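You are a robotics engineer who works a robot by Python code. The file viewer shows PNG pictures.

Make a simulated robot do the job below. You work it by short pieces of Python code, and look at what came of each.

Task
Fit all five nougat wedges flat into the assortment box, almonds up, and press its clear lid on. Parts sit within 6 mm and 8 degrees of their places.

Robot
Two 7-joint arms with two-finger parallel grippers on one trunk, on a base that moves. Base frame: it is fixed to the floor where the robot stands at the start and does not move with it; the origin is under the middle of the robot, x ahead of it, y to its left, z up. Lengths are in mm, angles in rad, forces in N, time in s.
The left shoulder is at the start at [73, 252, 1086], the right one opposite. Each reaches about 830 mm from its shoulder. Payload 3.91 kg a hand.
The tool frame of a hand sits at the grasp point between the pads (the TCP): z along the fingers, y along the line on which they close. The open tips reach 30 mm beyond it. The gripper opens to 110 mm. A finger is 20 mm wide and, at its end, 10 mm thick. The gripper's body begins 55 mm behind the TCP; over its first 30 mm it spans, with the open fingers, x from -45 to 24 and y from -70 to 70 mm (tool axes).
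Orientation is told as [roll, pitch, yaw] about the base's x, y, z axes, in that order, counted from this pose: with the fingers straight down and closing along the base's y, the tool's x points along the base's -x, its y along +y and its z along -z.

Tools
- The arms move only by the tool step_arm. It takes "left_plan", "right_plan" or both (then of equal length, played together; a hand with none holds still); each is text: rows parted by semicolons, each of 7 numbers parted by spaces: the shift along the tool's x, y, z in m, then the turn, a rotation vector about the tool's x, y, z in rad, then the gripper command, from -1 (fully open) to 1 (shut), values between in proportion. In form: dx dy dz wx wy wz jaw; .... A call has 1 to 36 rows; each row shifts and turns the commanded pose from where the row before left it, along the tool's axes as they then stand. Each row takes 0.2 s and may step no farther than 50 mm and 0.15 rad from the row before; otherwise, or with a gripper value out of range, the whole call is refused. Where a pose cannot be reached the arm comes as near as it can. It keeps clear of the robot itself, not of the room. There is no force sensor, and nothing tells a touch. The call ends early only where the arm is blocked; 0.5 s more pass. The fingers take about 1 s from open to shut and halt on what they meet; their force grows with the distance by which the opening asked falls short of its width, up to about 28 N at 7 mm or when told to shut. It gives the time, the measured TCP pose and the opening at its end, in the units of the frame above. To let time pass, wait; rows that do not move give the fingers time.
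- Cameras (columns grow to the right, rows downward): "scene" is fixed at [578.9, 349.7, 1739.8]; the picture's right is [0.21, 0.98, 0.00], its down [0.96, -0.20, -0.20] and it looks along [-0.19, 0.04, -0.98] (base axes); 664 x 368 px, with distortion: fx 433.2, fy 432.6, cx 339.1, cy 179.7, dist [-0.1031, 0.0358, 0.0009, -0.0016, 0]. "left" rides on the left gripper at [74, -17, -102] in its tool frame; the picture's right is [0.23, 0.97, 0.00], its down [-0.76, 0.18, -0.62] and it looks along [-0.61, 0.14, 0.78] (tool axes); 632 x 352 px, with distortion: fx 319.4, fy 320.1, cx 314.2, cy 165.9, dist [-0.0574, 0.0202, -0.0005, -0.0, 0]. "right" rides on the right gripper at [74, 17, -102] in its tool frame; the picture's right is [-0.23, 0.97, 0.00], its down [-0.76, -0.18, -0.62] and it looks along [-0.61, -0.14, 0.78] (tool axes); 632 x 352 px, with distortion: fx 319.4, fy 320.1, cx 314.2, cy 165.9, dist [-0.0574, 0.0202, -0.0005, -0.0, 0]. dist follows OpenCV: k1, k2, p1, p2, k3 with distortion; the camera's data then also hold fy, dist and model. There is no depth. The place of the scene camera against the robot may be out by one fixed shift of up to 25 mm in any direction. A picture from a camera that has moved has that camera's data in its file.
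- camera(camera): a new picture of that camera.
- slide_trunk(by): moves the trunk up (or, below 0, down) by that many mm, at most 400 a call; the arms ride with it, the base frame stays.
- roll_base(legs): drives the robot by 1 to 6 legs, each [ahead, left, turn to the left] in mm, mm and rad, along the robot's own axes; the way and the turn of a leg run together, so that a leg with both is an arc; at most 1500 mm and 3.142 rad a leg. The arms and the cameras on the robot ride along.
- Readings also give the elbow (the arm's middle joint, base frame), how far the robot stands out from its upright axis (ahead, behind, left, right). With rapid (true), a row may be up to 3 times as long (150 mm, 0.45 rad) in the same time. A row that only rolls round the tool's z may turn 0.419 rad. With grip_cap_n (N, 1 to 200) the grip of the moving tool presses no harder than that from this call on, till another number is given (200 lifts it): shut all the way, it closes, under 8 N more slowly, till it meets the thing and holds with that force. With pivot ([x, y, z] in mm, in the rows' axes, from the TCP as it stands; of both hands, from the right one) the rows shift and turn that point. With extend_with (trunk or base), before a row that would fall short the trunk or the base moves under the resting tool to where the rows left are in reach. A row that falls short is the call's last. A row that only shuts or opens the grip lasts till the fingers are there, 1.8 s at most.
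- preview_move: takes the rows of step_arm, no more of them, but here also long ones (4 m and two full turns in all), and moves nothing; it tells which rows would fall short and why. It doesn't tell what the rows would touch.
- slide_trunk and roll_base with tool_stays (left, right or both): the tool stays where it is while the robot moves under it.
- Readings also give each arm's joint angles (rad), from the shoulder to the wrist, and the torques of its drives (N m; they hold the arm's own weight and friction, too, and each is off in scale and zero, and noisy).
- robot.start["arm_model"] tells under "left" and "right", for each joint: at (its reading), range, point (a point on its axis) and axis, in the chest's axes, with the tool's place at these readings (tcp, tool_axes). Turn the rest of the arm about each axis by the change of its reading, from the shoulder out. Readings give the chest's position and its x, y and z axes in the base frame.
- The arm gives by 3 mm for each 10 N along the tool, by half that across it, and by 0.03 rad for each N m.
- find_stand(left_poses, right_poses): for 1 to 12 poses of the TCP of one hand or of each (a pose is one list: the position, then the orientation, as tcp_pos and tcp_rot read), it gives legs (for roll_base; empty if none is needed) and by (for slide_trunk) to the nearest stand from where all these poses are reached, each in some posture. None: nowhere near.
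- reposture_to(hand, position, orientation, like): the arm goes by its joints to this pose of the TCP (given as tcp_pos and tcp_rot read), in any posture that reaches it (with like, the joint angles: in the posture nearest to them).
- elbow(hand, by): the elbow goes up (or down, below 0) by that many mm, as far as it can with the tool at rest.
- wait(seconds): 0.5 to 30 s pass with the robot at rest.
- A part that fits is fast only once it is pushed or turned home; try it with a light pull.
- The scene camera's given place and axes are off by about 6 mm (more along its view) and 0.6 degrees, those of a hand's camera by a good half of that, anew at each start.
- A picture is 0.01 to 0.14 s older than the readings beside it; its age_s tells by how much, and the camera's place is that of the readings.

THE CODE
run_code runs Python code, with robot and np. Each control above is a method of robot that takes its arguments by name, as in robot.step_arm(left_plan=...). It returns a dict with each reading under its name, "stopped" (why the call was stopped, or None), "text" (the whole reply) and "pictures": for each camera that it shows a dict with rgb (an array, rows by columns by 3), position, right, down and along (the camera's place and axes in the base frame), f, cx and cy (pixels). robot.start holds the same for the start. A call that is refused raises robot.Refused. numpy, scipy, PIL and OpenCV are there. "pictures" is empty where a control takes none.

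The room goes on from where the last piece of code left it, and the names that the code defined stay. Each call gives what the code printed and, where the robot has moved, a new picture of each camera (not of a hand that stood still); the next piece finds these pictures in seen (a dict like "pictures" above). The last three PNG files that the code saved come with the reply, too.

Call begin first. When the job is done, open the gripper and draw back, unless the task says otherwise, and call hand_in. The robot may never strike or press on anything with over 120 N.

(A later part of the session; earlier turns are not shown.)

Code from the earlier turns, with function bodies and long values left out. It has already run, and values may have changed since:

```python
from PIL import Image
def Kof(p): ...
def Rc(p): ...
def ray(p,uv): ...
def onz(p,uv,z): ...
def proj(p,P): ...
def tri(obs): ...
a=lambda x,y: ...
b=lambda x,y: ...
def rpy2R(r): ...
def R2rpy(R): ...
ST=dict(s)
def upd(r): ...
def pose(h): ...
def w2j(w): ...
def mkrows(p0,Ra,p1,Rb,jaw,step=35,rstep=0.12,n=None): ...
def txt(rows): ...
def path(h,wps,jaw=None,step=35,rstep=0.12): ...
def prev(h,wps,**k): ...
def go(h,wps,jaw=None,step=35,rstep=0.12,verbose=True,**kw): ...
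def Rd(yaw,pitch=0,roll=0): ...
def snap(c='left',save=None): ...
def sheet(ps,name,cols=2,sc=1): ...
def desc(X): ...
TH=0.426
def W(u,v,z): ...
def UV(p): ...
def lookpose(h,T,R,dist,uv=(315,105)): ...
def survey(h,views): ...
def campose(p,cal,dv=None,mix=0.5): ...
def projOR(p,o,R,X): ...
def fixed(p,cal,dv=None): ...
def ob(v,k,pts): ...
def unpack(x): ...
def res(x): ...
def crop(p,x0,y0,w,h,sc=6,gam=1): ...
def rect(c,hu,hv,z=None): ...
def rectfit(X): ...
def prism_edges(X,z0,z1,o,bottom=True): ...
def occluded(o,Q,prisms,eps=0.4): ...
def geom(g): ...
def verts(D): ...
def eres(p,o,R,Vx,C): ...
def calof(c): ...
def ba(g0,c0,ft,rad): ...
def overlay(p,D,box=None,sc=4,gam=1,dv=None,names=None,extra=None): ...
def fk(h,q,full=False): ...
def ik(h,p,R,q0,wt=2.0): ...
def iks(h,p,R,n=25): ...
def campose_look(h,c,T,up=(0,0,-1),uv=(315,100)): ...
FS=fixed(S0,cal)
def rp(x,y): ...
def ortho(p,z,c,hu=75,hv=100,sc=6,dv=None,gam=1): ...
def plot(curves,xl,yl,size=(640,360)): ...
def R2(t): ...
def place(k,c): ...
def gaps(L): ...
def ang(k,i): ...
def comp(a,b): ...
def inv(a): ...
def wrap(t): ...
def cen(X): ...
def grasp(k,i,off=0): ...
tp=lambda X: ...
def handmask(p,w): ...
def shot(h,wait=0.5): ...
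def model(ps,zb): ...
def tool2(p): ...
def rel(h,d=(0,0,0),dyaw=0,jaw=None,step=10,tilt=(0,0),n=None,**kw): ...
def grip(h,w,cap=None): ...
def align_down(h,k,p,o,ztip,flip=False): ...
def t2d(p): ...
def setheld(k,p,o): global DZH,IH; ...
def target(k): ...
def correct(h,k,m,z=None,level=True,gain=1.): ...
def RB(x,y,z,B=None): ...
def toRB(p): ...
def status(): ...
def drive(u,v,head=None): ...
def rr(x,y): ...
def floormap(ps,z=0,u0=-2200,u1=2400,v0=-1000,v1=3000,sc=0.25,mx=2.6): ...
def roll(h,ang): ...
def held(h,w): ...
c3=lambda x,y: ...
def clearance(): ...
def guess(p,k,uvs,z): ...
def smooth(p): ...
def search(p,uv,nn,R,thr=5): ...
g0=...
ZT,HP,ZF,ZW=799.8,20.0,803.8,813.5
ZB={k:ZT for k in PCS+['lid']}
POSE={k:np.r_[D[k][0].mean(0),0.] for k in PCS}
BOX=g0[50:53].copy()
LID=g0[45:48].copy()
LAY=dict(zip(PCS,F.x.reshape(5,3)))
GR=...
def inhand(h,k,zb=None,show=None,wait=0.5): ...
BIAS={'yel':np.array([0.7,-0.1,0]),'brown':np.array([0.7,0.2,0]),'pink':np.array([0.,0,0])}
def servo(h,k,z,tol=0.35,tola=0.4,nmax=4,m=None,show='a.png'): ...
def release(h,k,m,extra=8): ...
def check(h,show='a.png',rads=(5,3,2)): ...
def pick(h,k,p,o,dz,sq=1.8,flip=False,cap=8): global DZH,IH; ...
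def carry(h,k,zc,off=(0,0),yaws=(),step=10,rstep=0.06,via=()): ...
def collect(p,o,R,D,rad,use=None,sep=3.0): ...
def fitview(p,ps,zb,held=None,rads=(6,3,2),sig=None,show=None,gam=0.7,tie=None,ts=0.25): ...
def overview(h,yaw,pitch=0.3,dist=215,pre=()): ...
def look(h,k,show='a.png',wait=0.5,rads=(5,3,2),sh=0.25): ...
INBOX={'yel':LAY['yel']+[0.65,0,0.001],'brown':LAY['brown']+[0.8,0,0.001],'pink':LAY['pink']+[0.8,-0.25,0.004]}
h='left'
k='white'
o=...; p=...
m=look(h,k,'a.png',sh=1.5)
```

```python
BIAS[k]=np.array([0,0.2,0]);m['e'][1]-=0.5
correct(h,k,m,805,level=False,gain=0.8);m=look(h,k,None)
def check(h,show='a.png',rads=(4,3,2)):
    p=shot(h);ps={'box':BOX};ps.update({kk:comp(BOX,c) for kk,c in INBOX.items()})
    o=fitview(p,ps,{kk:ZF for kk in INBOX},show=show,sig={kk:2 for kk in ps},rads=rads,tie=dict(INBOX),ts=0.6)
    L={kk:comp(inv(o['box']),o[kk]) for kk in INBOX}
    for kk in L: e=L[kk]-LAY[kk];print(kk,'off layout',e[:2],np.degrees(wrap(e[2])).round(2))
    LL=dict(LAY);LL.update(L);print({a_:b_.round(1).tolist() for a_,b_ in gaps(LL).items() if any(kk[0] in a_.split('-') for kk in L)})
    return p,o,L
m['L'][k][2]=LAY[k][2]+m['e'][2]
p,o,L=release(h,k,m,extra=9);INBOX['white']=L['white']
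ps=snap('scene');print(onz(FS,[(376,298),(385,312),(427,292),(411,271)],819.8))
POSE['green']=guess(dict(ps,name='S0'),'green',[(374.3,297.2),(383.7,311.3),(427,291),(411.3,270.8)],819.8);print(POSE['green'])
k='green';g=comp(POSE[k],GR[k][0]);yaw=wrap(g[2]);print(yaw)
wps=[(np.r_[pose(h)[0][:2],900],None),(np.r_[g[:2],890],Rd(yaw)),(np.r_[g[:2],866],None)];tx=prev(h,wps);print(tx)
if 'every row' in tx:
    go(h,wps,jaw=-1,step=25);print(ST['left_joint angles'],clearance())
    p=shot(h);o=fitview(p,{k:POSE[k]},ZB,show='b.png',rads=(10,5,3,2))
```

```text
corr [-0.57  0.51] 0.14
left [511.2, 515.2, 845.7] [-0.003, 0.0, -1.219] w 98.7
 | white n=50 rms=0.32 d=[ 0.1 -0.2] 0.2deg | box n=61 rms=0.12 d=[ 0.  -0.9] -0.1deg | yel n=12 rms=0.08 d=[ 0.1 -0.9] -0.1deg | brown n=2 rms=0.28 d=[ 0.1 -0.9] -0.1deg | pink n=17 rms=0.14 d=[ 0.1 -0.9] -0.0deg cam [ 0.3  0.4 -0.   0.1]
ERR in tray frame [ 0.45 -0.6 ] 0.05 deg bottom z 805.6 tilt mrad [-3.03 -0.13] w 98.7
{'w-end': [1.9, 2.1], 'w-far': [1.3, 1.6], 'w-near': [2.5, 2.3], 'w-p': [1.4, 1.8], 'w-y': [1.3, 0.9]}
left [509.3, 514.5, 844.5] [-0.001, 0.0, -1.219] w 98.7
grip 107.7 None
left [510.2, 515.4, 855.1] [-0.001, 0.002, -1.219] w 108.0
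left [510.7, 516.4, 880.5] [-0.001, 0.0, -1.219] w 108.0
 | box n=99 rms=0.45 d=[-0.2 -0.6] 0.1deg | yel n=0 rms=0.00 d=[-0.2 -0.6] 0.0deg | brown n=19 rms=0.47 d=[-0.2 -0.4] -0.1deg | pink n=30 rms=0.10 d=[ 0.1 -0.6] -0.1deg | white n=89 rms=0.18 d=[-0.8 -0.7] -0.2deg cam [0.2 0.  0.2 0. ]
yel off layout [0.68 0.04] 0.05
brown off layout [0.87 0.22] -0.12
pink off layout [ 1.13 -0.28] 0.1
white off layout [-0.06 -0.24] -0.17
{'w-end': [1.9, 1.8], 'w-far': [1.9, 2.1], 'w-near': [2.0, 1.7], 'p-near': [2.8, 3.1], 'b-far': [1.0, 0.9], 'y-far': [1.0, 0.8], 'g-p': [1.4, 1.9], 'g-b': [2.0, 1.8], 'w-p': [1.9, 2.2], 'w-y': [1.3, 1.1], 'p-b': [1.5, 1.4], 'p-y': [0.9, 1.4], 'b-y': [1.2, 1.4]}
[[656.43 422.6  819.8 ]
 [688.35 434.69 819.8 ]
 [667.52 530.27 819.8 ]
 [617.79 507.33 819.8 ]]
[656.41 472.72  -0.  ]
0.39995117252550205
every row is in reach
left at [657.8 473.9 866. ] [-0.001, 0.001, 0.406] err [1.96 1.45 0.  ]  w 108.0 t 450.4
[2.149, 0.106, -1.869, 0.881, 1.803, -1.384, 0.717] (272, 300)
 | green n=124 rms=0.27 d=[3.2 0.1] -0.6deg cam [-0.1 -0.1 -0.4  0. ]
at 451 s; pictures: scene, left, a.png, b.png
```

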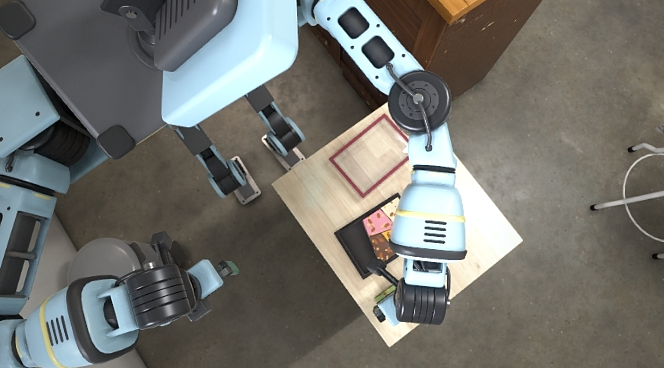

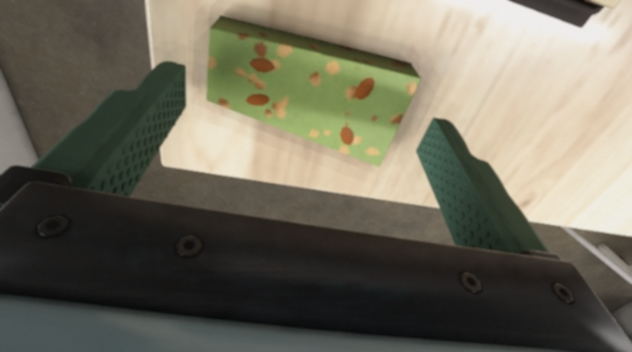

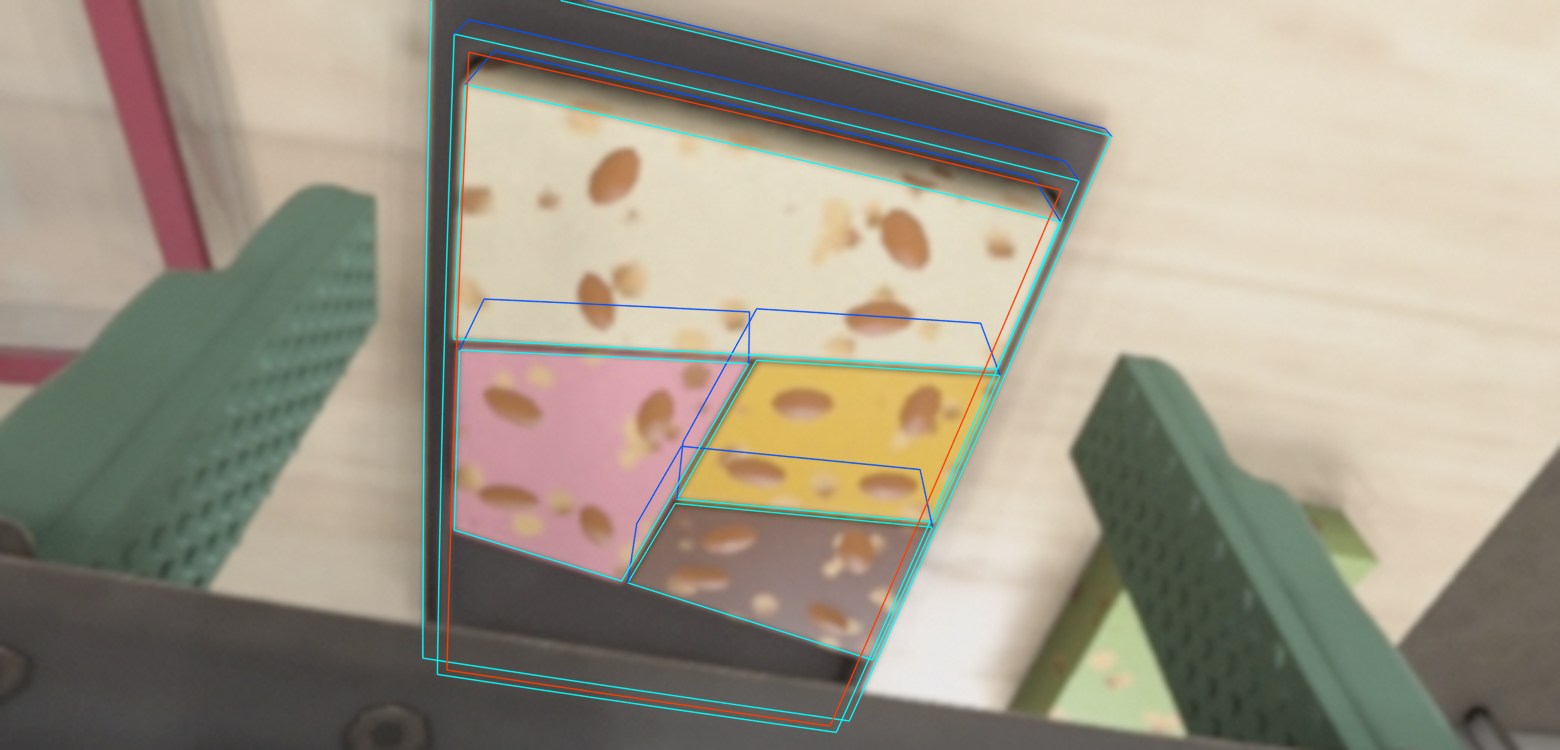

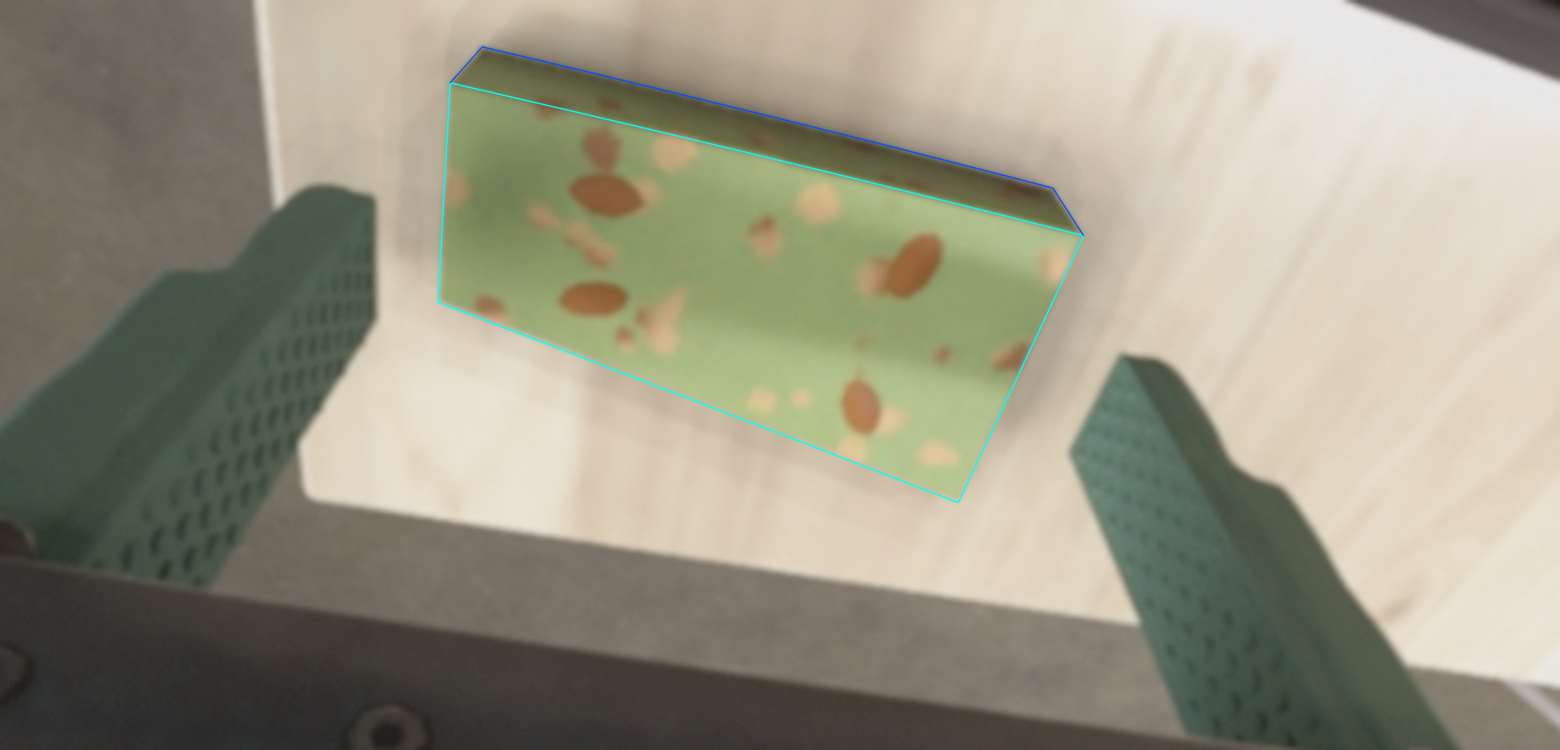

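```python
pick(h,k,p,o,11.3,sq=2.2,cap=9)
```

```text
left [658.4, 472.5, 867.0] [-0.001, -0.001, 0.387] w 108.0
left [657.0, 472.2, 838.7] [-0.001, 0.003, 0.387] w 108.0
 | green n=111 rms=0.32 d=[-0.6  0.3] -0.1deg cam [ 0.7 -0.  -0.7  0. ]
residual [1.37 0.07 0.72]
left [657.6, 473.1, 839.3] [-0.001, 0.003, 0.387] w 108.0
 | green n=117 rms=0.30 d=[0.1 0.2] 0.1deg cam [ 0.7 -0.  -0.6  0. ]
residual [ 0.42  0.35 -0.3 ]
grip 98.6 None
 | green n=101 rms=0.30 d=[ 0. -0.] -0.1deg cam [ 0.7  0.1 -0.5  0. ]
IH [1.13 0.07] -23.227758837936697 41.04946867145566
left [658.9, 471.5, 843.6] [-0.001, 0.005, 0.387] w 98.5
 | green n=98 rms=0.31 d=[0. 0.] 0.1deg cam [-0.   0.1 -0.5 -0.1]
  t=457.0 w=98.5 in hand [1.16 0.07] -23.16 dz -0.08
 | green n=100 rms=0.30 d=[0. 0.] 0.0deg cam [-0.   0.1 -0.5 -0.1]
  t=459.0 w=98.5 in hand [1.16 0.08] -23.18 dz -0.07
at 459 s; pictures: scene, left, a.png
```

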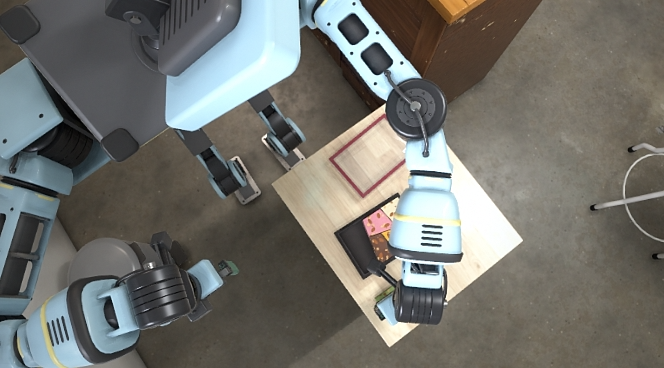

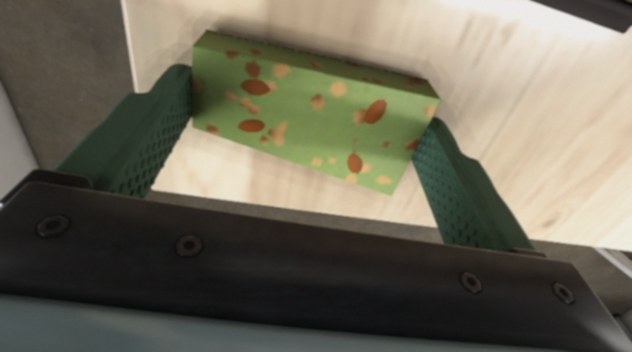

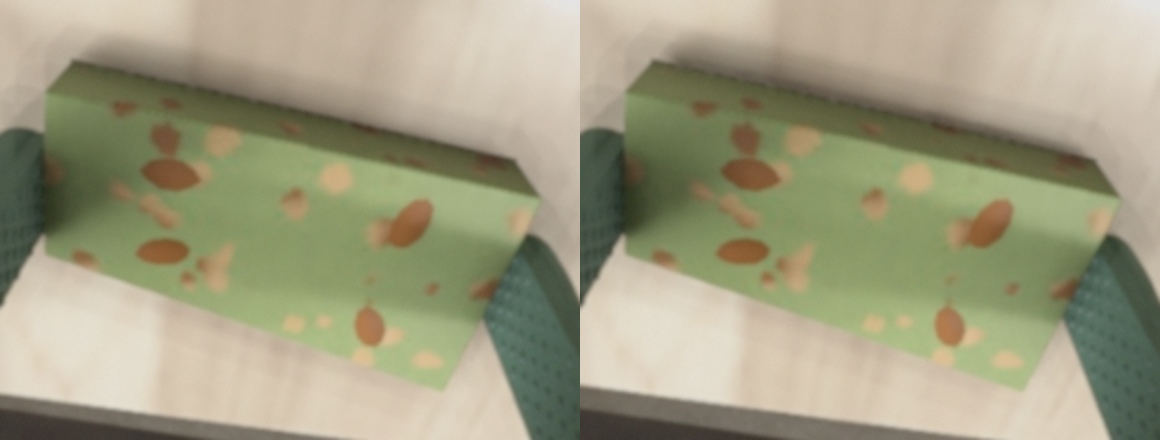

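```python
if carry(h,k,828,via=[(600,445,1.1)]): m=servo(h,k,826,tol=0.4,tola=0.3,nmax=5)
```

```text
every row is in reach
left at [658.  472.6 872.1] [-0.001, 0.003, 0.387] err [-1.    0.9   0.05]  w 98.5 t 459.9
left at [600.6 444.8 873.5] [0.003, -0.002, 1.1] err [ 0.6  -0.2   1.45] 0.0036 w 98.5 t 462.7
left at [548.  411.9 870.9] [0.001, 0.0, 1.925] err [-0.04 -1.39 -1.15] 0.0015 w 98.5 t 465.8
(254, 275) [2.389, 0.305, -2.012, 1.607, 1.838, -1.216, 2.686]
 | green n=78 rms=0.33 d=[ 0.  -0.1] 0.1deg | box n=59 rms=0.29 d=[-0.8 -0.4] 0.1deg | yel n=8 rms=0.08 d=[-0.8 -0.4] 0.1deg | brown n=8 rms=0.18 d=[-0.9 -0.4] 0.1deg | pink n=3 rms=0.52 d=[-0.7 -0.4] 0.1deg | white n=0 rms=0.00 d=[-0.9 -0.4] 0.1deg cam [ 0.8  0.3 -0.1 -0. ]
ERR in tray frame [ 0.83 -0.64] 0.05 deg bottom z 829.3 tilt mrad [ 0.89 -0.64] w 98.5
{'g-end': [0.9, 1.1], 'g-far': [1.2, 0.9], 'g-near': [2.6, 2.8], 'g-p': [1.8, 2.4], 'g-b': [2.1, 2.1]}
corr [-0.9   0.28] -0.05
left [547.9, 413.6, 868.1] [0.002, 0.0, 1.923] w 98.5
 | green n=84 rms=0.27 d=[ 0.  -0.2] 0.2deg | box n=56 rms=0.14 d=[-0.8 -0.4] 0.0deg | yel n=7 rms=0.09 d=[-0.8 -0.3] 0.0deg | brown n=8 rms=0.23 d=[-0.8 -0.3] 0.0deg | pink n=3 rms=0.39 d=[-0.7 -0.3] 0.0deg | white n=0 rms=0.00 d=[-0.8 -0.4] 0.0deg cam [ 0.2  0.3 -0.2  0. ]
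ERR in tray frame [ 0.84 -0.76] 0.09 deg bottom z 827.1 tilt mrad [1.12 0.07] w 98.5
{'g-end': [0.7, 1.0], 'g-far': [1.2, 0.9], 'g-near': [2.6, 2.9], 'g-p': [2.0, 2.6], 'g-b': [2.3, 2.2]}
corr [-0.95  0.38] -0.08
left [547.6, 413.7, 866.0] [0.001, 0.0, 1.923] w 98.5
 | green n=86 rms=0.29 d=[ 0.1 -0.2] 0.1deg | box n=58 rms=0.11 d=[-0.2 -0.5] 0.1deg | yel n=6 rms=0.07 d=[-0.2 -0.5] 0.1deg | brown n=9 rms=0.26 d=[-0.2 -0.5] 0.1deg | pink n=4 rms=1.30 d=[-0.1 -0.5] 0.1deg | white n=0 rms=0.00 d=[-0.3 -0.5] 0.1deg cam [ 0.8  0.3 -0.1  0. ]
ERR in tray frame [-0.25  0.04] 0.05 deg bottom z 825.1 tilt mrad [1.32 0.38] w 98.5
{'g-end': [1.6, 1.7], 'g-far': [2.3, 2.0], 'g-near': [1.5, 1.7], 'g-p': [1.4, 2.0], 'g-b': [1.7, 1.7]}
at 468 s; pictures: scene, left, a.png
```

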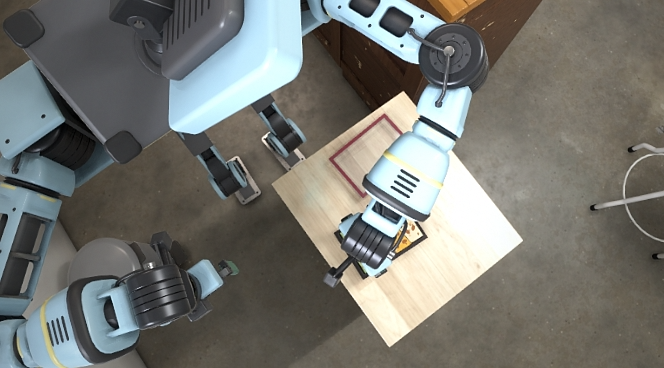

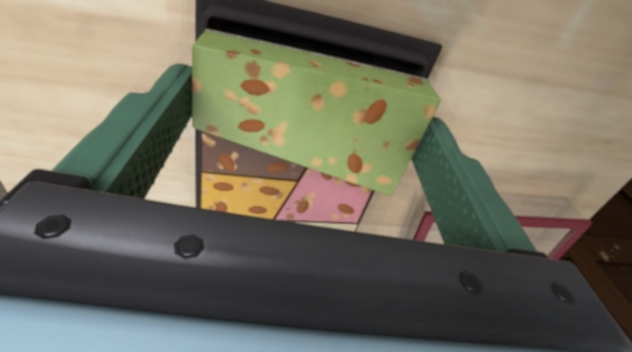

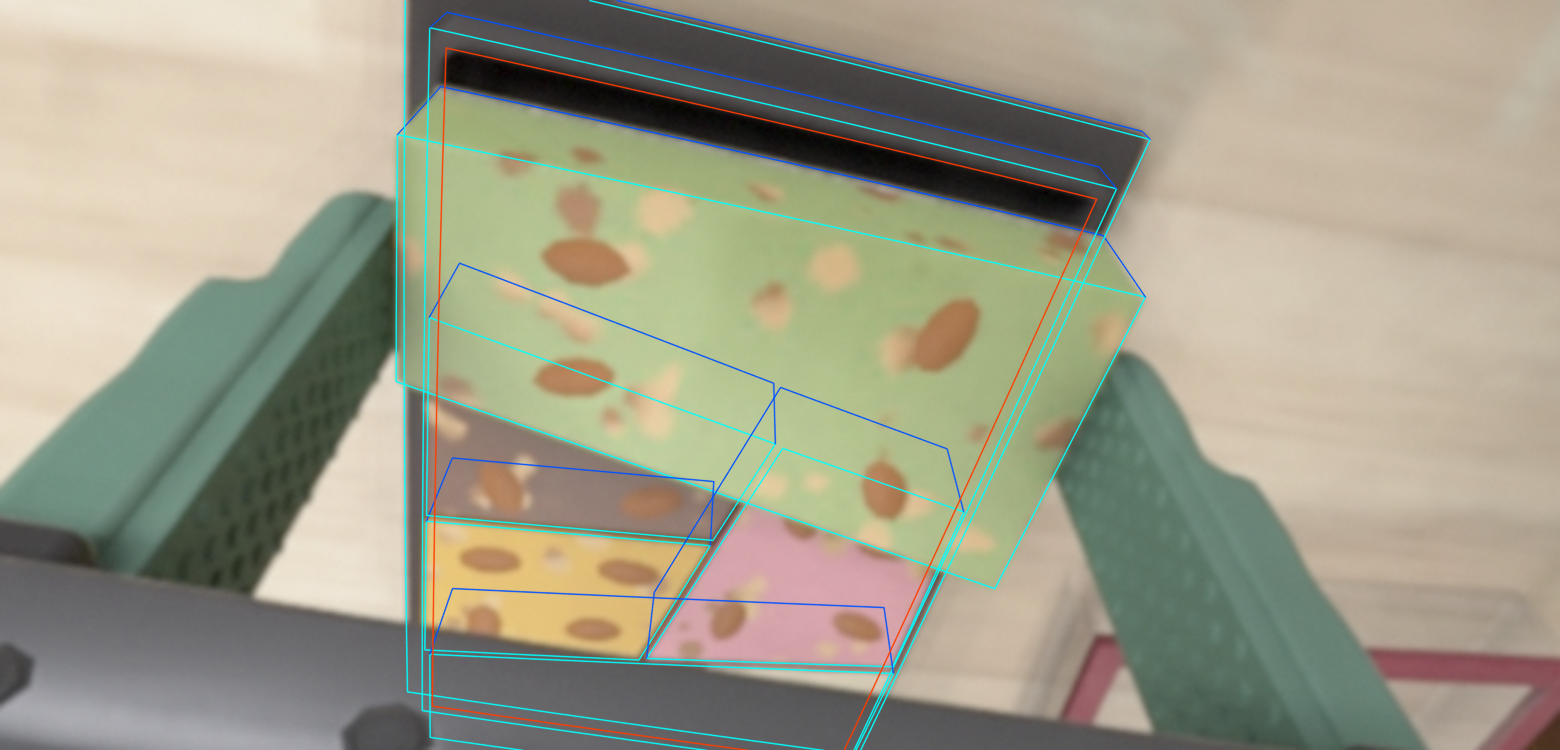

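```python
rel(h,[0,0,821-m['z']],step=2.5);m=look(h,k,None)
BIAS[k]=np.array([0,0.2,0]);m['e'][1]-=0.2
correct(h,k,m,815.5,level=False,gain=0.8);m=look(h,k,None)
for i in range(2):
    if np.abs(m['e'][:2]).max()>0.6: correct(h,k,m,None,level=False,gain=0.8);m=look(h,k,None)
assert min(np.concatenate([m['g'][q] for q in('g-end','g-far','g-near')]))>0.9
rel(h,[0,0,811-m['z']],step=2);m=look(h,k,'a.png',sh=1.5)
```

```text
left [546.2, 415.1, 862.0] [0.001, 0.0, 1.923] w 98.5
 | green n=85 rms=0.26 d=[-0.  -0.1] 0.1deg | box n=57 rms=0.24 d=[-0.8  1.5] 0.0deg | yel n=5 rms=0.23 d=[-0.7  1.5] 0.0deg | brown n=10 rms=0.22 d=[-0.8  1.4] 0.0deg | pink n=3 rms=0.56 d=[-0.7  1.5] -0.0deg | white n=0 rms=0.00 d=[-0.8  1.4] 0.0deg cam [ 0.4  0.1 -0.2 -0. ]
ERR in tray frame [-0.26  0.08] 0.00 deg bottom z 821.9 tilt mrad [ 1.29 -0.54] w 98.5
{'g-end': [1.6, 1.7], 'g-far': [2.3, 2.0], 'g-near': [1.5, 1.7], 'g-p': [1.3, 1.9], 'g-b': [1.6, 1.6]}
corr [0.16 0.16] -0.0
left [548.3, 413.5, 855.1] [0.002, 0.0, 1.923] w 98.5
 | green n=90 rms=0.32 d=[-0.  -0.1] 0.1deg | box n=60 rms=0.18 d=[-0.8 -0.3] 0.1deg | yel n=3 rms=0.23 d=[-0.7 -0.2] 0.1deg | brown n=12 rms=0.28 d=[-0.8 -0.3] 0.1deg | pink n=0 rms=0.00 d=[-0.7 -0.3] 0.1deg | white n=0 rms=0.00 d=[-0.8 -0.3] 0.1deg cam [ 0.9  0.1 -0.1 -0. ]
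ERR in tray frame [ 1.03 -0.22] -0.04 deg bottom z 814.7 tilt mrad [1.   0.37] w 98.5
{'g-end': [1.6, 1.6], 'g-far': [1.0, 0.7], 'g-near': [2.8, 3.0], 'g-p': [1.1, 1.7], 'g-b': [1.4, 1.5]}
corr [-0.83 -0.12] 0.03
left [546.7, 413.3, 855.4] [0.001, 0.0, 1.923] w 98.5
 | green n=86 rms=0.28 d=[-0.  -0.2] 0.1deg | box n=58 rms=0.14 d=[-1.2 -0.3] 0.1deg | yel n=4 rms=0.10 d=[-1.2 -0.2] 0.1deg | brown n=11 rms=0.30 d=[-1.2 -0.2] 0.1deg | pink n=0 rms=0.00 d=[-1.2 -0.3] 0.1deg | white n=0 rms=0.00 d=[-1.2 -0.3] 0.1deg cam [ 0.7  0.1 -0.2 -0. ]
ERR in tray frame [0.27 0.36] -0.01 deg bottom z 815.5 tilt mrad [0.94 0.28] w 98.5
{'g-end': [2.1, 2.2], 'g-far': [1.8, 1.4], 'g-near': [2.1, 2.2], 'g-p': [0.7, 1.3], 'g-b': [1.0, 1.1]}
left [546.3, 413.4, 851.7] [0.002, 0.0, 1.923] w 98.5
 | green n=95 rms=0.28 d=[ 0.  -0.3] 0.2deg | box n=57 rms=0.14 d=[-1.9  0.8] 0.1deg | yel n=2 rms=0.20 d=[-1.8  0.8] 0.1deg | brown n=13 rms=0.31 d=[-1.8  0.8] 0.0deg | pink n=0 rms=0.00 d=[-1.8  0.8] 0.1deg | white n=0 rms=0.00 d=[-1.9  0.8] 0.1deg cam [ 0.4 -0.2 -0.5  0.1]
ERR in tray frame [-0.84 -0.45] 0.12 deg bottom z 811.0 tilt mrad [ 1.26 -1.17] w 98.5
{'g-end': [1.2, 1.5], 'g-far': [2.8, 2.6], 'g-near': [0.9, 1.2], 'g-p': [1.8, 2.4], 'g-b': [2.1, 2.0]}
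at 473 s; pictures: scene, left, a.png
```

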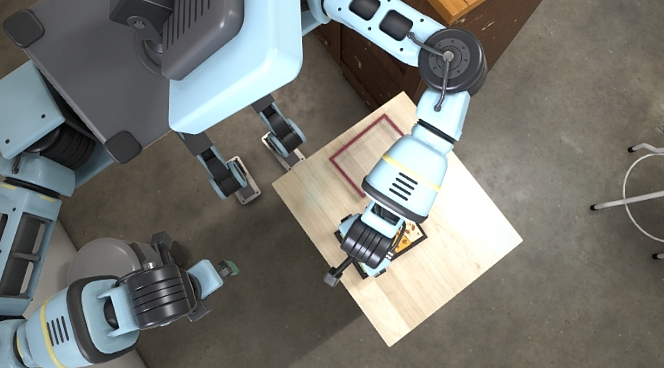

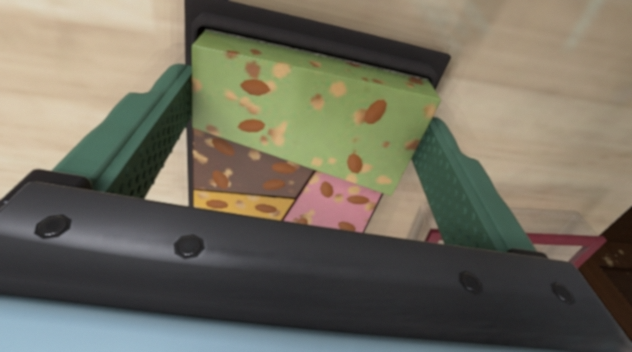

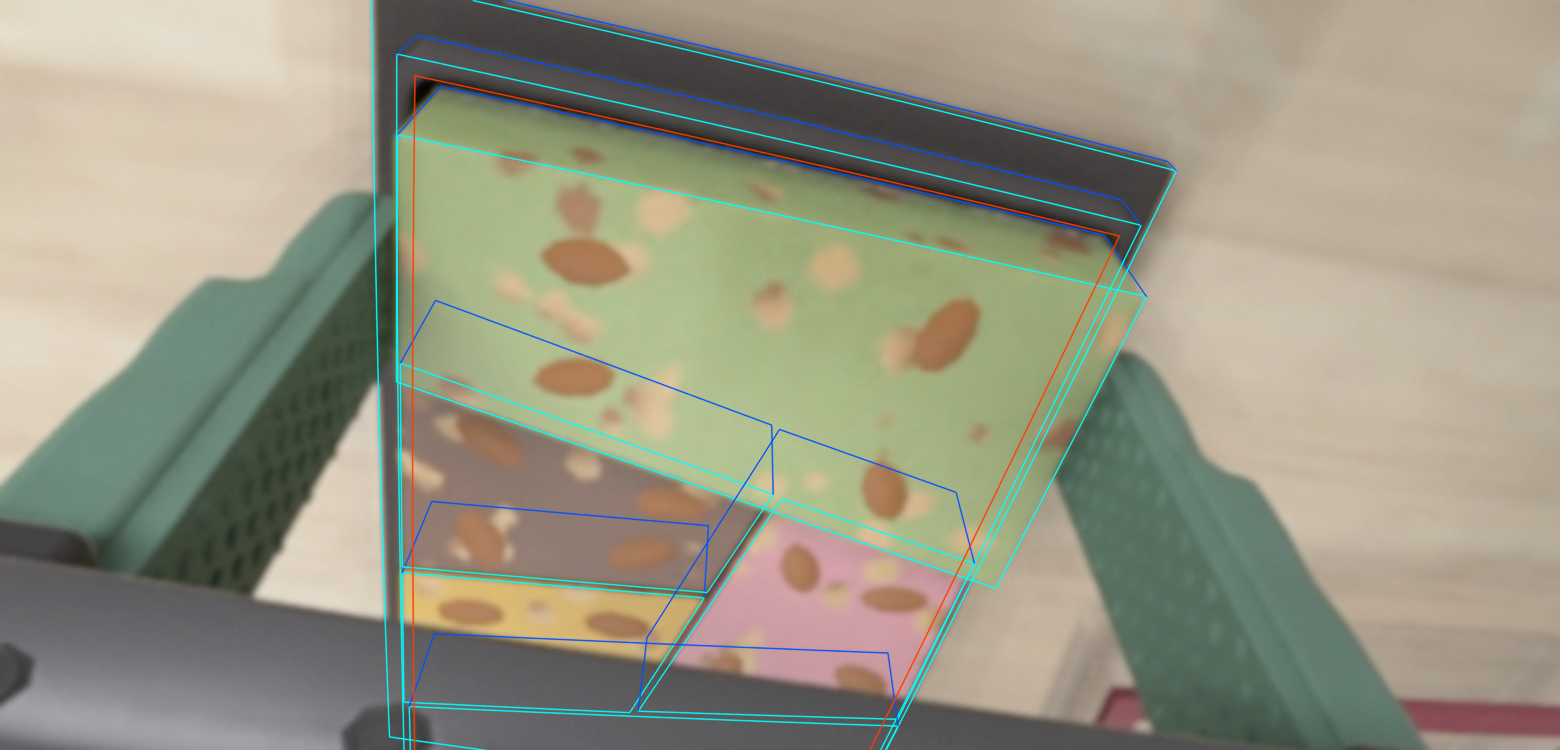

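```python
correct(h,k,m,805,level=False,gain=0.6);m=look(h,k,None)
p,o,L=release(h,k,m,extra=9);INBOX['green']=L['green']
p,o,L=overview(h,0.2,pitch=0.3,dist=225,pre=[(np.r_[pose(h)[0][:2],910],None)]);Image.fromarray(crop(p,150,0,320,200,4)).save('b.png');print(o['box'],BOX)
```

```text
corr [0.38 0.43] -0.07
left [546.9, 413.4, 845.3] [0.001, 0.0, 1.923] w 98.5
 | green n=47 rms=0.20 d=[ 0.1 -0.1] 0.1deg | box n=63 rms=0.24 d=[-1.1 -0. ] 0.1deg | yel n=0 rms=0.00 d=[-1.1  0. ] 0.1deg | brown n=15 rms=0.29 d=[-1.1  0. ] 0.0deg | pink n=0 rms=0.00 d=[-1. -0.] 0.1deg | white n=0 rms=0.00 d=[-1.1 -0. ] 0.1deg cam [ 0.8 -0.2 -0.  -0.1]
ERR in tray frame [ 0.41 -0.04] -0.02 deg bottom z 804.5 tilt mrad [ 0.19 -0.08] w 98.5
{'g-end': [1.7, 1.8], 'g-far': [1.7, 1.3], 'g-near': [2.2, 2.4], 'g-p': [1.0, 1.7], 'g-b': [1.4, 1.4]}
left [546.4, 412.2, 844.3] [0.001, 0.0, 1.923] w 98.5
grip 107.6 None
left [546.8, 413.1, 856.0] [0.001, 0.002, 1.923] w 107.6
left [546.5, 414.2, 880.8] [0.001, 0.002, 1.923] w 107.6
 | box n=88 rms=0.10 d=[-0.7  0.2] 0.0deg | yel n=9 rms=0.08 d=[-0.5  0.2] -0.0deg | brown n=13 rms=0.27 d=[-0.6  0.2] 0.1deg | pink n=12 rms=0.10 d=[-0.4  0.3] 0.0deg | white n=2 rms=0.04 d=[-0.7  0.2] 0.0deg | green n=81 rms=0.18 d=[-0.6  0.3] 0.1deg cam [ 0.6 -0.1 -0.2  0. ]
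yel off layout [ 0.82 -0.04] 0.0
brown off layout [ 0.84 -0.04] 0.08
pink off layout [ 1.09 -0.28] 0.2
white off layout [-0.01 -0.28] -0.17
green off layout [0.47 0.25] 0.07
{'g-end': [1.7, 2.0], 'g-far': [1.6, 1.2], 'g-near': [2.2, 2.5], 'w-end': [2.0, 1.8], 'w-far': [1.8, 2.0], 'w-near': [2.1, 1.8], 'p-near': [2.8, 3.1], 'b-far': [1.0, 1.0], 'y-far': [0.9, 0.7], 'g-p': [1.1, 1.6], 'g-b': [1.3, 1.3], 'w-p': [1.8, 2.2], 'w-y': [1.4, 1.1], 'p-b': [1.6, 1.5], 'p-y': [1.2, 1.5], 'b-y': [1.5, 1.4]}
left at [527.3 458.7 931.3] [0.0, 0.298, 0.198] err [ 0.12 -1.03  1.4 ] 0.0028 w 107.6 t 482.0
 | box n=126 rms=0.18 d=[-0.3 -0.9] 0.1deg | yel n=0 rms=0.00 d=[-0.4 -0.8] 0.1deg | brown n=0 rms=0.00 d=[-0.3 -0.8] 0.1deg | pink n=17 rms=0.10 d=[-0.  -0.7] -0.0deg | white n=48 rms=0.13 d=[-0.3 -1.2] 0.0deg | green n=55 rms=0.35 d=[-0.4 -0.4] -0.1deg cam [0.1 0.5 0.2 0. ]
yel off layout [0.7  0.05] 0.05
brown off layout [0.85 0.05] 0.05
pink off layout [ 1.15 -0.19] 0.12
white off layout [-0.02 -0.6 ] -0.23
green off layout [0.5  0.65] -0.1
{'g-end': [2.3, 2.2], 'g-far': [1.6, 1.2], 'g-near': [2.3, 2.4], 'w-end': [2.3, 2.1], 'w-far': [1.9, 2.0], 'w-near': [2.1, 1.7], 'p-near': [2.8, 3.1], 'b-far': [1.0, 1.0], 'y-far': [1.0, 0.8], 'g-p': [0.6, 1.3], 'g-b': [0.9, 1.1], 'w-p': [1.4, 1.9], 'w-y': [0.9, 0.7], 'p-b': [1.5, 1.5], 'p-y': [1.0, 1.4], 'b-y': [1.4, 1.5]}
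[529.4  461.82   0.36] [529.73 462.68   0.35]
at 482 s; pictures: scene, left, a.png, b.png
```

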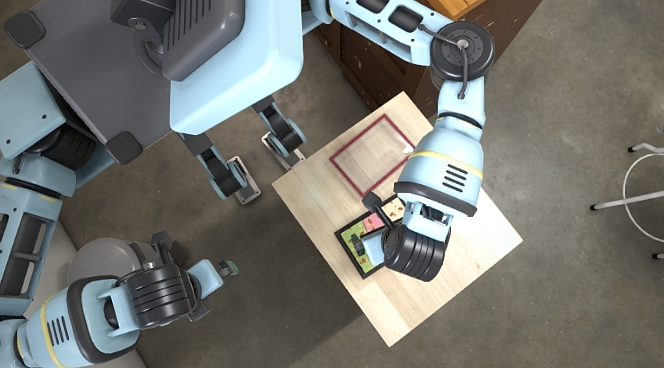

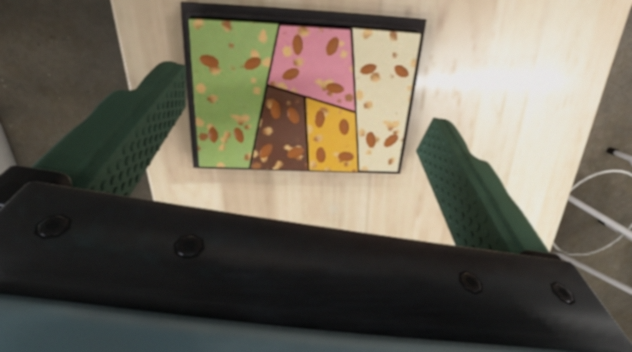

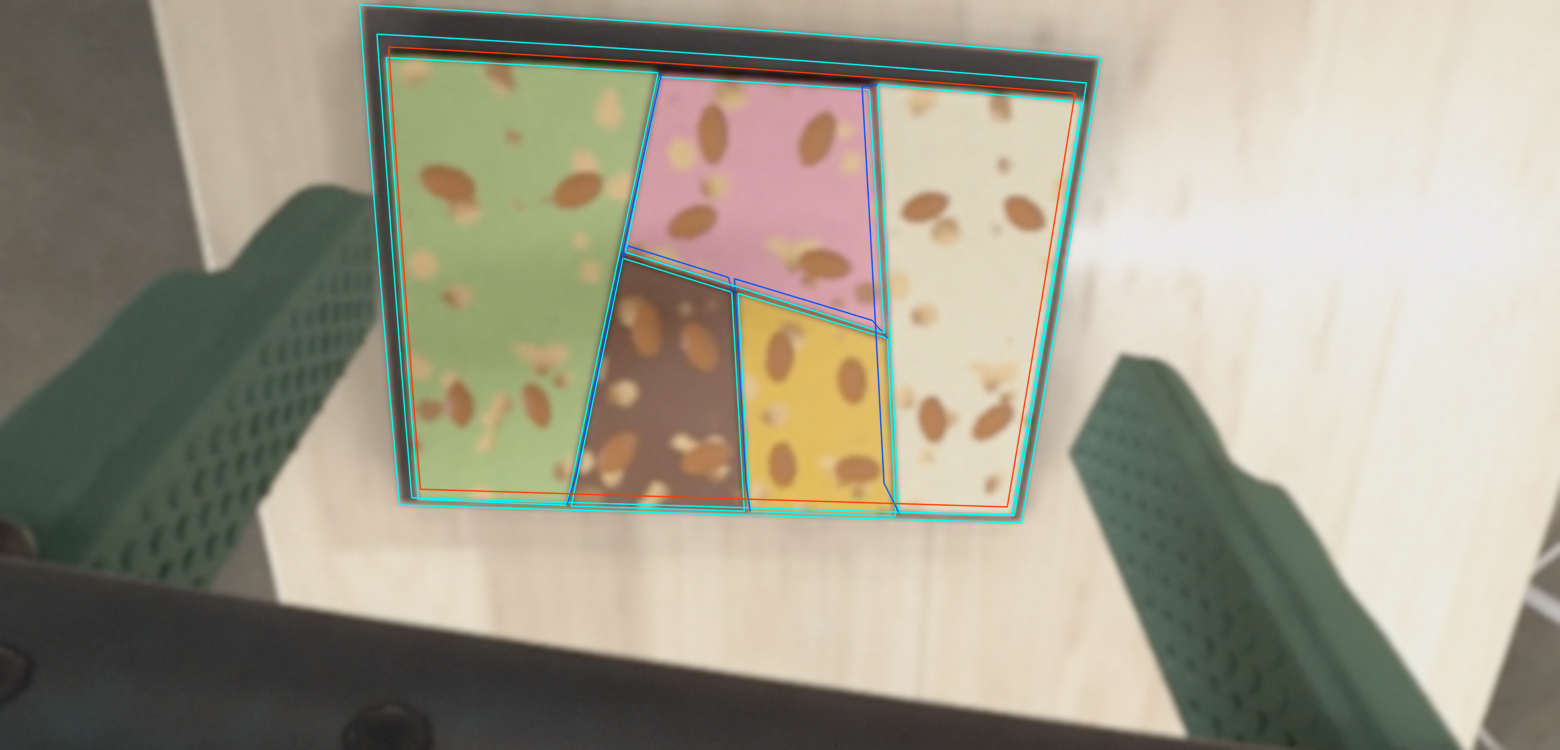

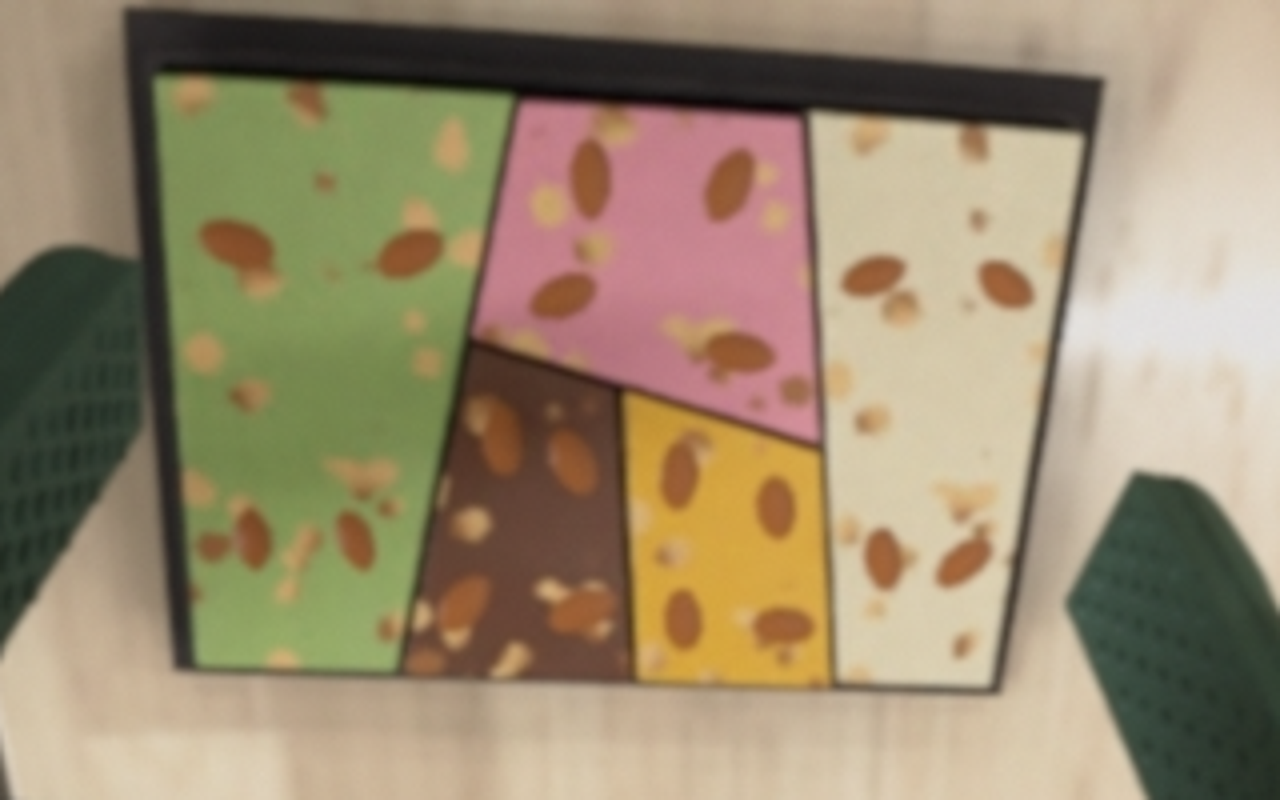

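```python
BOX=np.array([529.4,462.3,BOX[2]+0.0005]);print(BOX,LID,UV(LID[:2]))
LH=g0[49]
def lidhands(c,z,gap):
    n=np.array([-np.sin(c[2]),np.cos(c[2])])
    return {'left':(np.r_[c[:2]+n*(LH+10+gap),z],Rd(c[2]-np.pi/2)),'right':(np.r_[c[:2]-n*(LH+10+gap),z],Rd(c[2]+np.pi/2))}
for c in(LID,BOX):
    H=lidhands(c,840,0)
    for hh,q0 in(('left',np.array([2.4,0.6,-2.0,1.8,1.8,-1.25,-0.5])),('right',np.array([2.2,0.5,-1.7,1.8,1.6,-1.4,-0.3]))):
        q,e=ik(hh,*H[hh],q0);print(hh,q,round(e,1),UV(fk(hh,q,True)[2][3]))
go('left',[(W(640,380,960),Rd(-0.6))]);print(clearance())
go('right',[(W(560,-100,1060),Rd(TH))])
Tr=W(540,0,1060);Rr=Rd(LID[2]+np.pi/2);qa=np.array(ST['right_joint angles']);q,e=ik('right',Tr,Rr,np.r_[qa[:4],qa[4]+np.pi,-qa[5],-0.3]);print(qa,q,e)
for t in np.linspace(0,1,8):
    p_,R_,pts=fk('right',qa+t*(q-qa),True);print(UV(pts[3]),UV(p_))
```

```text
[529.4  462.3    0.35] [354.34 485.2    0.49] [523.17 295.42]
left [ 2.45  1.22 -2.13  2.34  1.48 -1.32 -0.41] 0.0 [ 353.32  636.96 1110.11]
right [ 2.12 -0.12 -1.73  1.61  1.57 -1.41  0.1 ] 0.0 [ 549.96 -101.26 1077.86]
left [ 2.35  0.66 -2.05  1.72  1.72 -1.22 -0.67] 0.0 [ 492.59  517.63 1132.32]
right [ 2.12  0.11 -1.73  1.41  1.6  -1.42 -0.19] 0.0 [ 557.46 -175.22 1076.38]
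left at [425.1 610.  960.9] [-0.002, -0.001, -0.6] err [-0.67 -0.51  0.9 ] 0.0022 w 107.6 t 484.5
(164, 128)
right at [ 549.8  140.  1059.6] [0.002, -0.002, 0.427] err [-1.47 -0.35 -0.4 ] 0.003 w 110.1 t 485.6
[ 2.4   0.78 -1.39  2.06 -1.2   1.8  -1.79] [ 2.43  0.49 -1.41  2.01  1.97 -1.73 -0.06] 0.006841742858541504
[ 468.61 -384.55 1167.13] [ 560.86 -100.93 1059.82]
[ 476.49 -373.65 1170.68] [ 497.65   12.94 1101.15]
[ 483.9  -362.41 1174.17] [ 475.79   90.27 1196.76]
[ 490.83 -350.84 1177.58] [ 524.76  127.93 1276.37]
[ 497.28 -338.96 1180.92] [ 608.23  136.15 1278.23]
[ 503.22 -326.79 1184.16] [ 655.68  119.74 1200.31]
[ 508.65 -314.36 1187.3 ] [ 624.78   74.33 1102.96]
[ 513.57 -301.68 1190.33] [ 540.     -0.01 1060.  ]
at 486 s; pictures: scene, right, left
```

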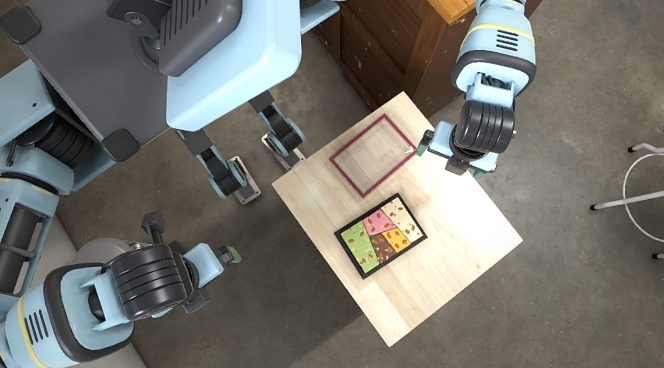

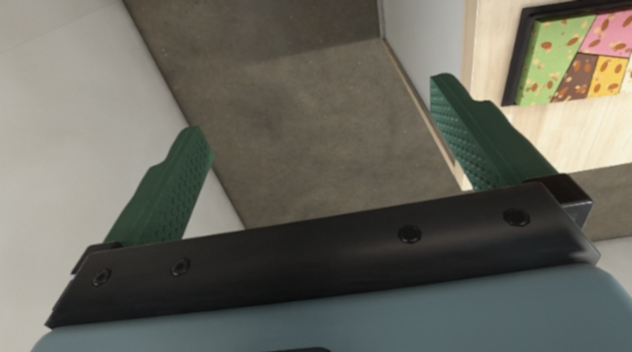

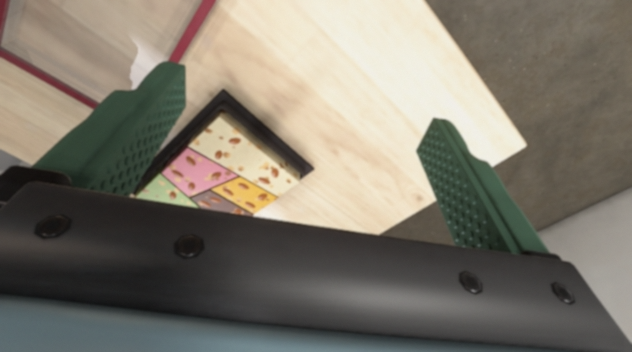

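```python
r=upd(robot.slide_trunk(by=100));print(r['stopped'])
Tr=W(540,-20,1100);qa=np.array(ST['right_joint angles']);q,e=ik('right',Tr,Rr,np.r_[qa[:4],qa[4]+np.pi,-qa[5],-0.3]);print(qa,q,e)
try:
    r=upd(robot.reposture_to(hand='right',position=list(Tr),orientation=[0,0,float(LID[2]+np.pi/2)],like=list(q)));print(r['stopped'])
except robot.Refused as e: print(e)
status()
def clearq(q):
    pts=UV(fk('left',q,True)[2]);L_=np.vstack([np.linspace(pts[1],pts[3],20),np.linspace(pts[3],pts[5],20)])
    def db(lo,hi): return np.linalg.norm(np.maximum(0,np.maximum(np.array(lo)-L_,L_-np.array(hi))),axis=1).min()
    return round(db([-810,575,0],[405,978,968])),round(db([275,630,0],[335,795,1040]))
for c in(LID,BOX):
    H=lidhands(c,840,0)
    for hh in H:
        q,e=ik(hh,*H[hh],np.array(ST[hh+'_joint angles']));print(hh,q,round(e,1),UV(fk(hh,q,True)[2][3]),clearq(q) if hh=='left' else '')
```

```text
None
[ 1.96  0.69 -1.1   1.97 -1.34  2.01 -1.8 ] [ 1.88  0.51 -1.2   2.03  1.69 -1.9  -0.1 ] 0.00593059462189665
None
base uv [147.06  81.84] head 0.003 out [561.0, 280.0, 570.0, 467.0] chest [  26.88   -2.07 1198.8 ] travel [-450.0, 64.0]
  left tcp [ 640.12  382.13 1059.4 ] rb [ 493.96  298.81 1059.4 ] elbow [ 418.69  573.21 1152.4 ] rb [ 273.1   490.55 1152.4 ] [ 1.7   0.88 -1.07  1.76  1.48 -1.9  -0.2 ]
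  right tcp [ 540.02  -19.71 1101.2 ] rb [ 392.65 -102.74 1101.2 ] elbow [ 494.69 -317.06 1224.9 ] rb [ 346.43 -399.94 1224.9 ] [ 2.    0.55 -1.34  2.03  1.75 -1.78 -0.12]
left [ 1.27  1.13 -1.34  2.11  1.15 -1.4  -0.53] 0.0 [ 326.09  621.63 1094.43] (110, 55)
right [ 1.62 -0.12 -1.72  1.4   1.28 -1.42 -0.06] 0.0 [ 503.16  -99.39 1086.33] 
left [ 1.46  0.6  -1.34  1.46  1.19 -1.49 -0.82] 0.0 [ 451.54  499.13 1066.3 ] (133, 177)
right [ 1.65  0.03 -1.66  1.13  1.36 -1.37 -0.36] 0.0 [ 514.51 -150.15 1098.1 ]
at 494 s; pictures: scene, right, left
```

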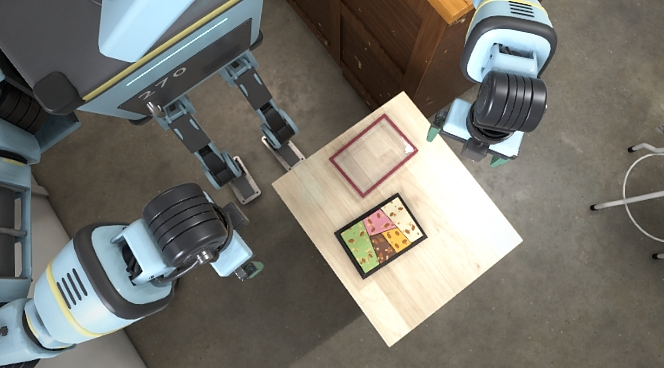

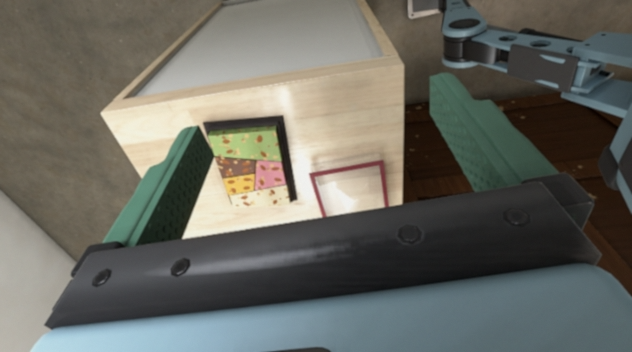

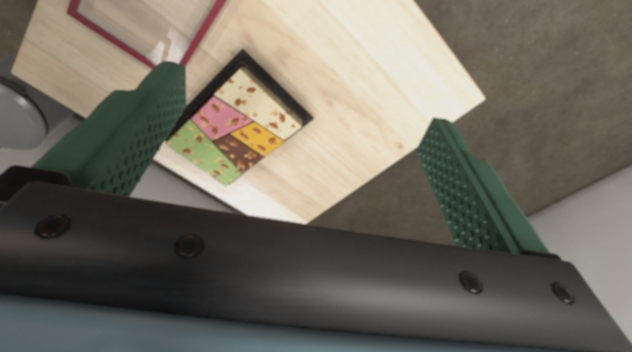

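```python
def elbow_ok(mn=135):
    c=clearance()
    if min(c)<mn:
        r=upd(robot.elbow(hand='left',by=float(mn+25-min(c))));print('elbow raised',r['stopped'],c,'->',clearance())
    return min(clearance())
r=upd(robot.elbow(hand='left',by=110));print(r['stopped'],UV(ST['left_elbow']),clearance())
H=lidhands(LID,880,14);p0=pose('left')[0]
for f_ in(0.4,0.7,1.0):
    go('left',[(p0+(H['left'][0]-p0)*f_,Rd(-0.6+(LID[2]-np.pi/2+0.6)*f_))],jaw=w2j(84),step=25);print(UV(ST['left_elbow']),clearance(),ST['left_joint angles']);assert elbow_ok()>110
wps=[(H['right'][0]+[0,-40,60],None),H['right']];tx=prev('right',wps);print(tx)
if 'every row' in tx: go('right',wps,jaw=w2j(84),step=25)
status()
pl=shot('left');pr=shot('right',0)
ol=fitview(pl,{'lid':LID},ZB,show='a.png');or_=fitview(pr,{'lid':LID},ZB,show='b.png')
```

```text
None [ 406.26  580.18 1259.3 ] (279, 228)
left at [376.8 598.5 986.8] [0.005, 0.0, -0.8] err [0.27 0.08 0.18] 0.0104 w 89.5 t 496.6
[ 378.76  606.71 1225.3 ] (248, 191) [2.166, 1.047, -1.901, 1.979, 1.623, -1.407, -0.325]
left at [340.5 589.6 936.4] [0.0, -0.004, -0.931] err [0.32 0.84 3.09] 0.005 w 83.8 t 497.8
[ 359.63  622.86 1204.6 ] (211, 163) [2.066, 1.129, -1.944, 2.096, 1.494, -1.321, -0.398]
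left at [302.2 579.  877.9] [-0.005, 0.001, -1.075] err [-1.63 -0.1  -2.1 ] 0.0056 w 83.8 t 498.8
[ 344.45  632.49 1182.  ] (170, 135) [1.976, 1.175, -2.042, 2.171, 1.333, -1.213, -0.473]
every row is in reach
right at [403.4 391.8 878.7] [-0.004, 0.001, 2.069] err [-1.45  0.5  -1.3 ] 0.0062 w 84.1 t 502.1
base uv [147.11  81.71] head 0.003 out [448.0, 280.0, 622.0, 311.0] chest [  28.15   -1.44 1198.9 ] travel [-450.0, 64.0]
  left tcp [514.63 402.29 878.3 ] rb [368.48 319.48 878.3 ] elbow [ 342.19  629.45 1182.3 ] rb [ 196.72  547.15 1182.3 ] [ 1.97  1.17 -2.04  2.17  1.33 -1.21 -0.47]
  right tcp [529.25 190.09 878.7 ] rb [382.46 107.23 878.7 ] elbow [ 515.8 -114.7 1110.6] rb [ 368.1  -197.51 1110.6 ] [ 1.69 -0.07 -1.69  1.51  1.33 -1.46 -0.02]
 | lid n=55 rms=0.09 d=[-0.3  0.8] -0.1deg cam [ 0.5 -0.1 -0.1  0. ]
 | lid n=46 rms=0.08 d=[0.  0.2] 0.1deg cam [0.2 0.  0.  0. ]
at 503 s; pictures: scene, right, left, a.png, b.png
```

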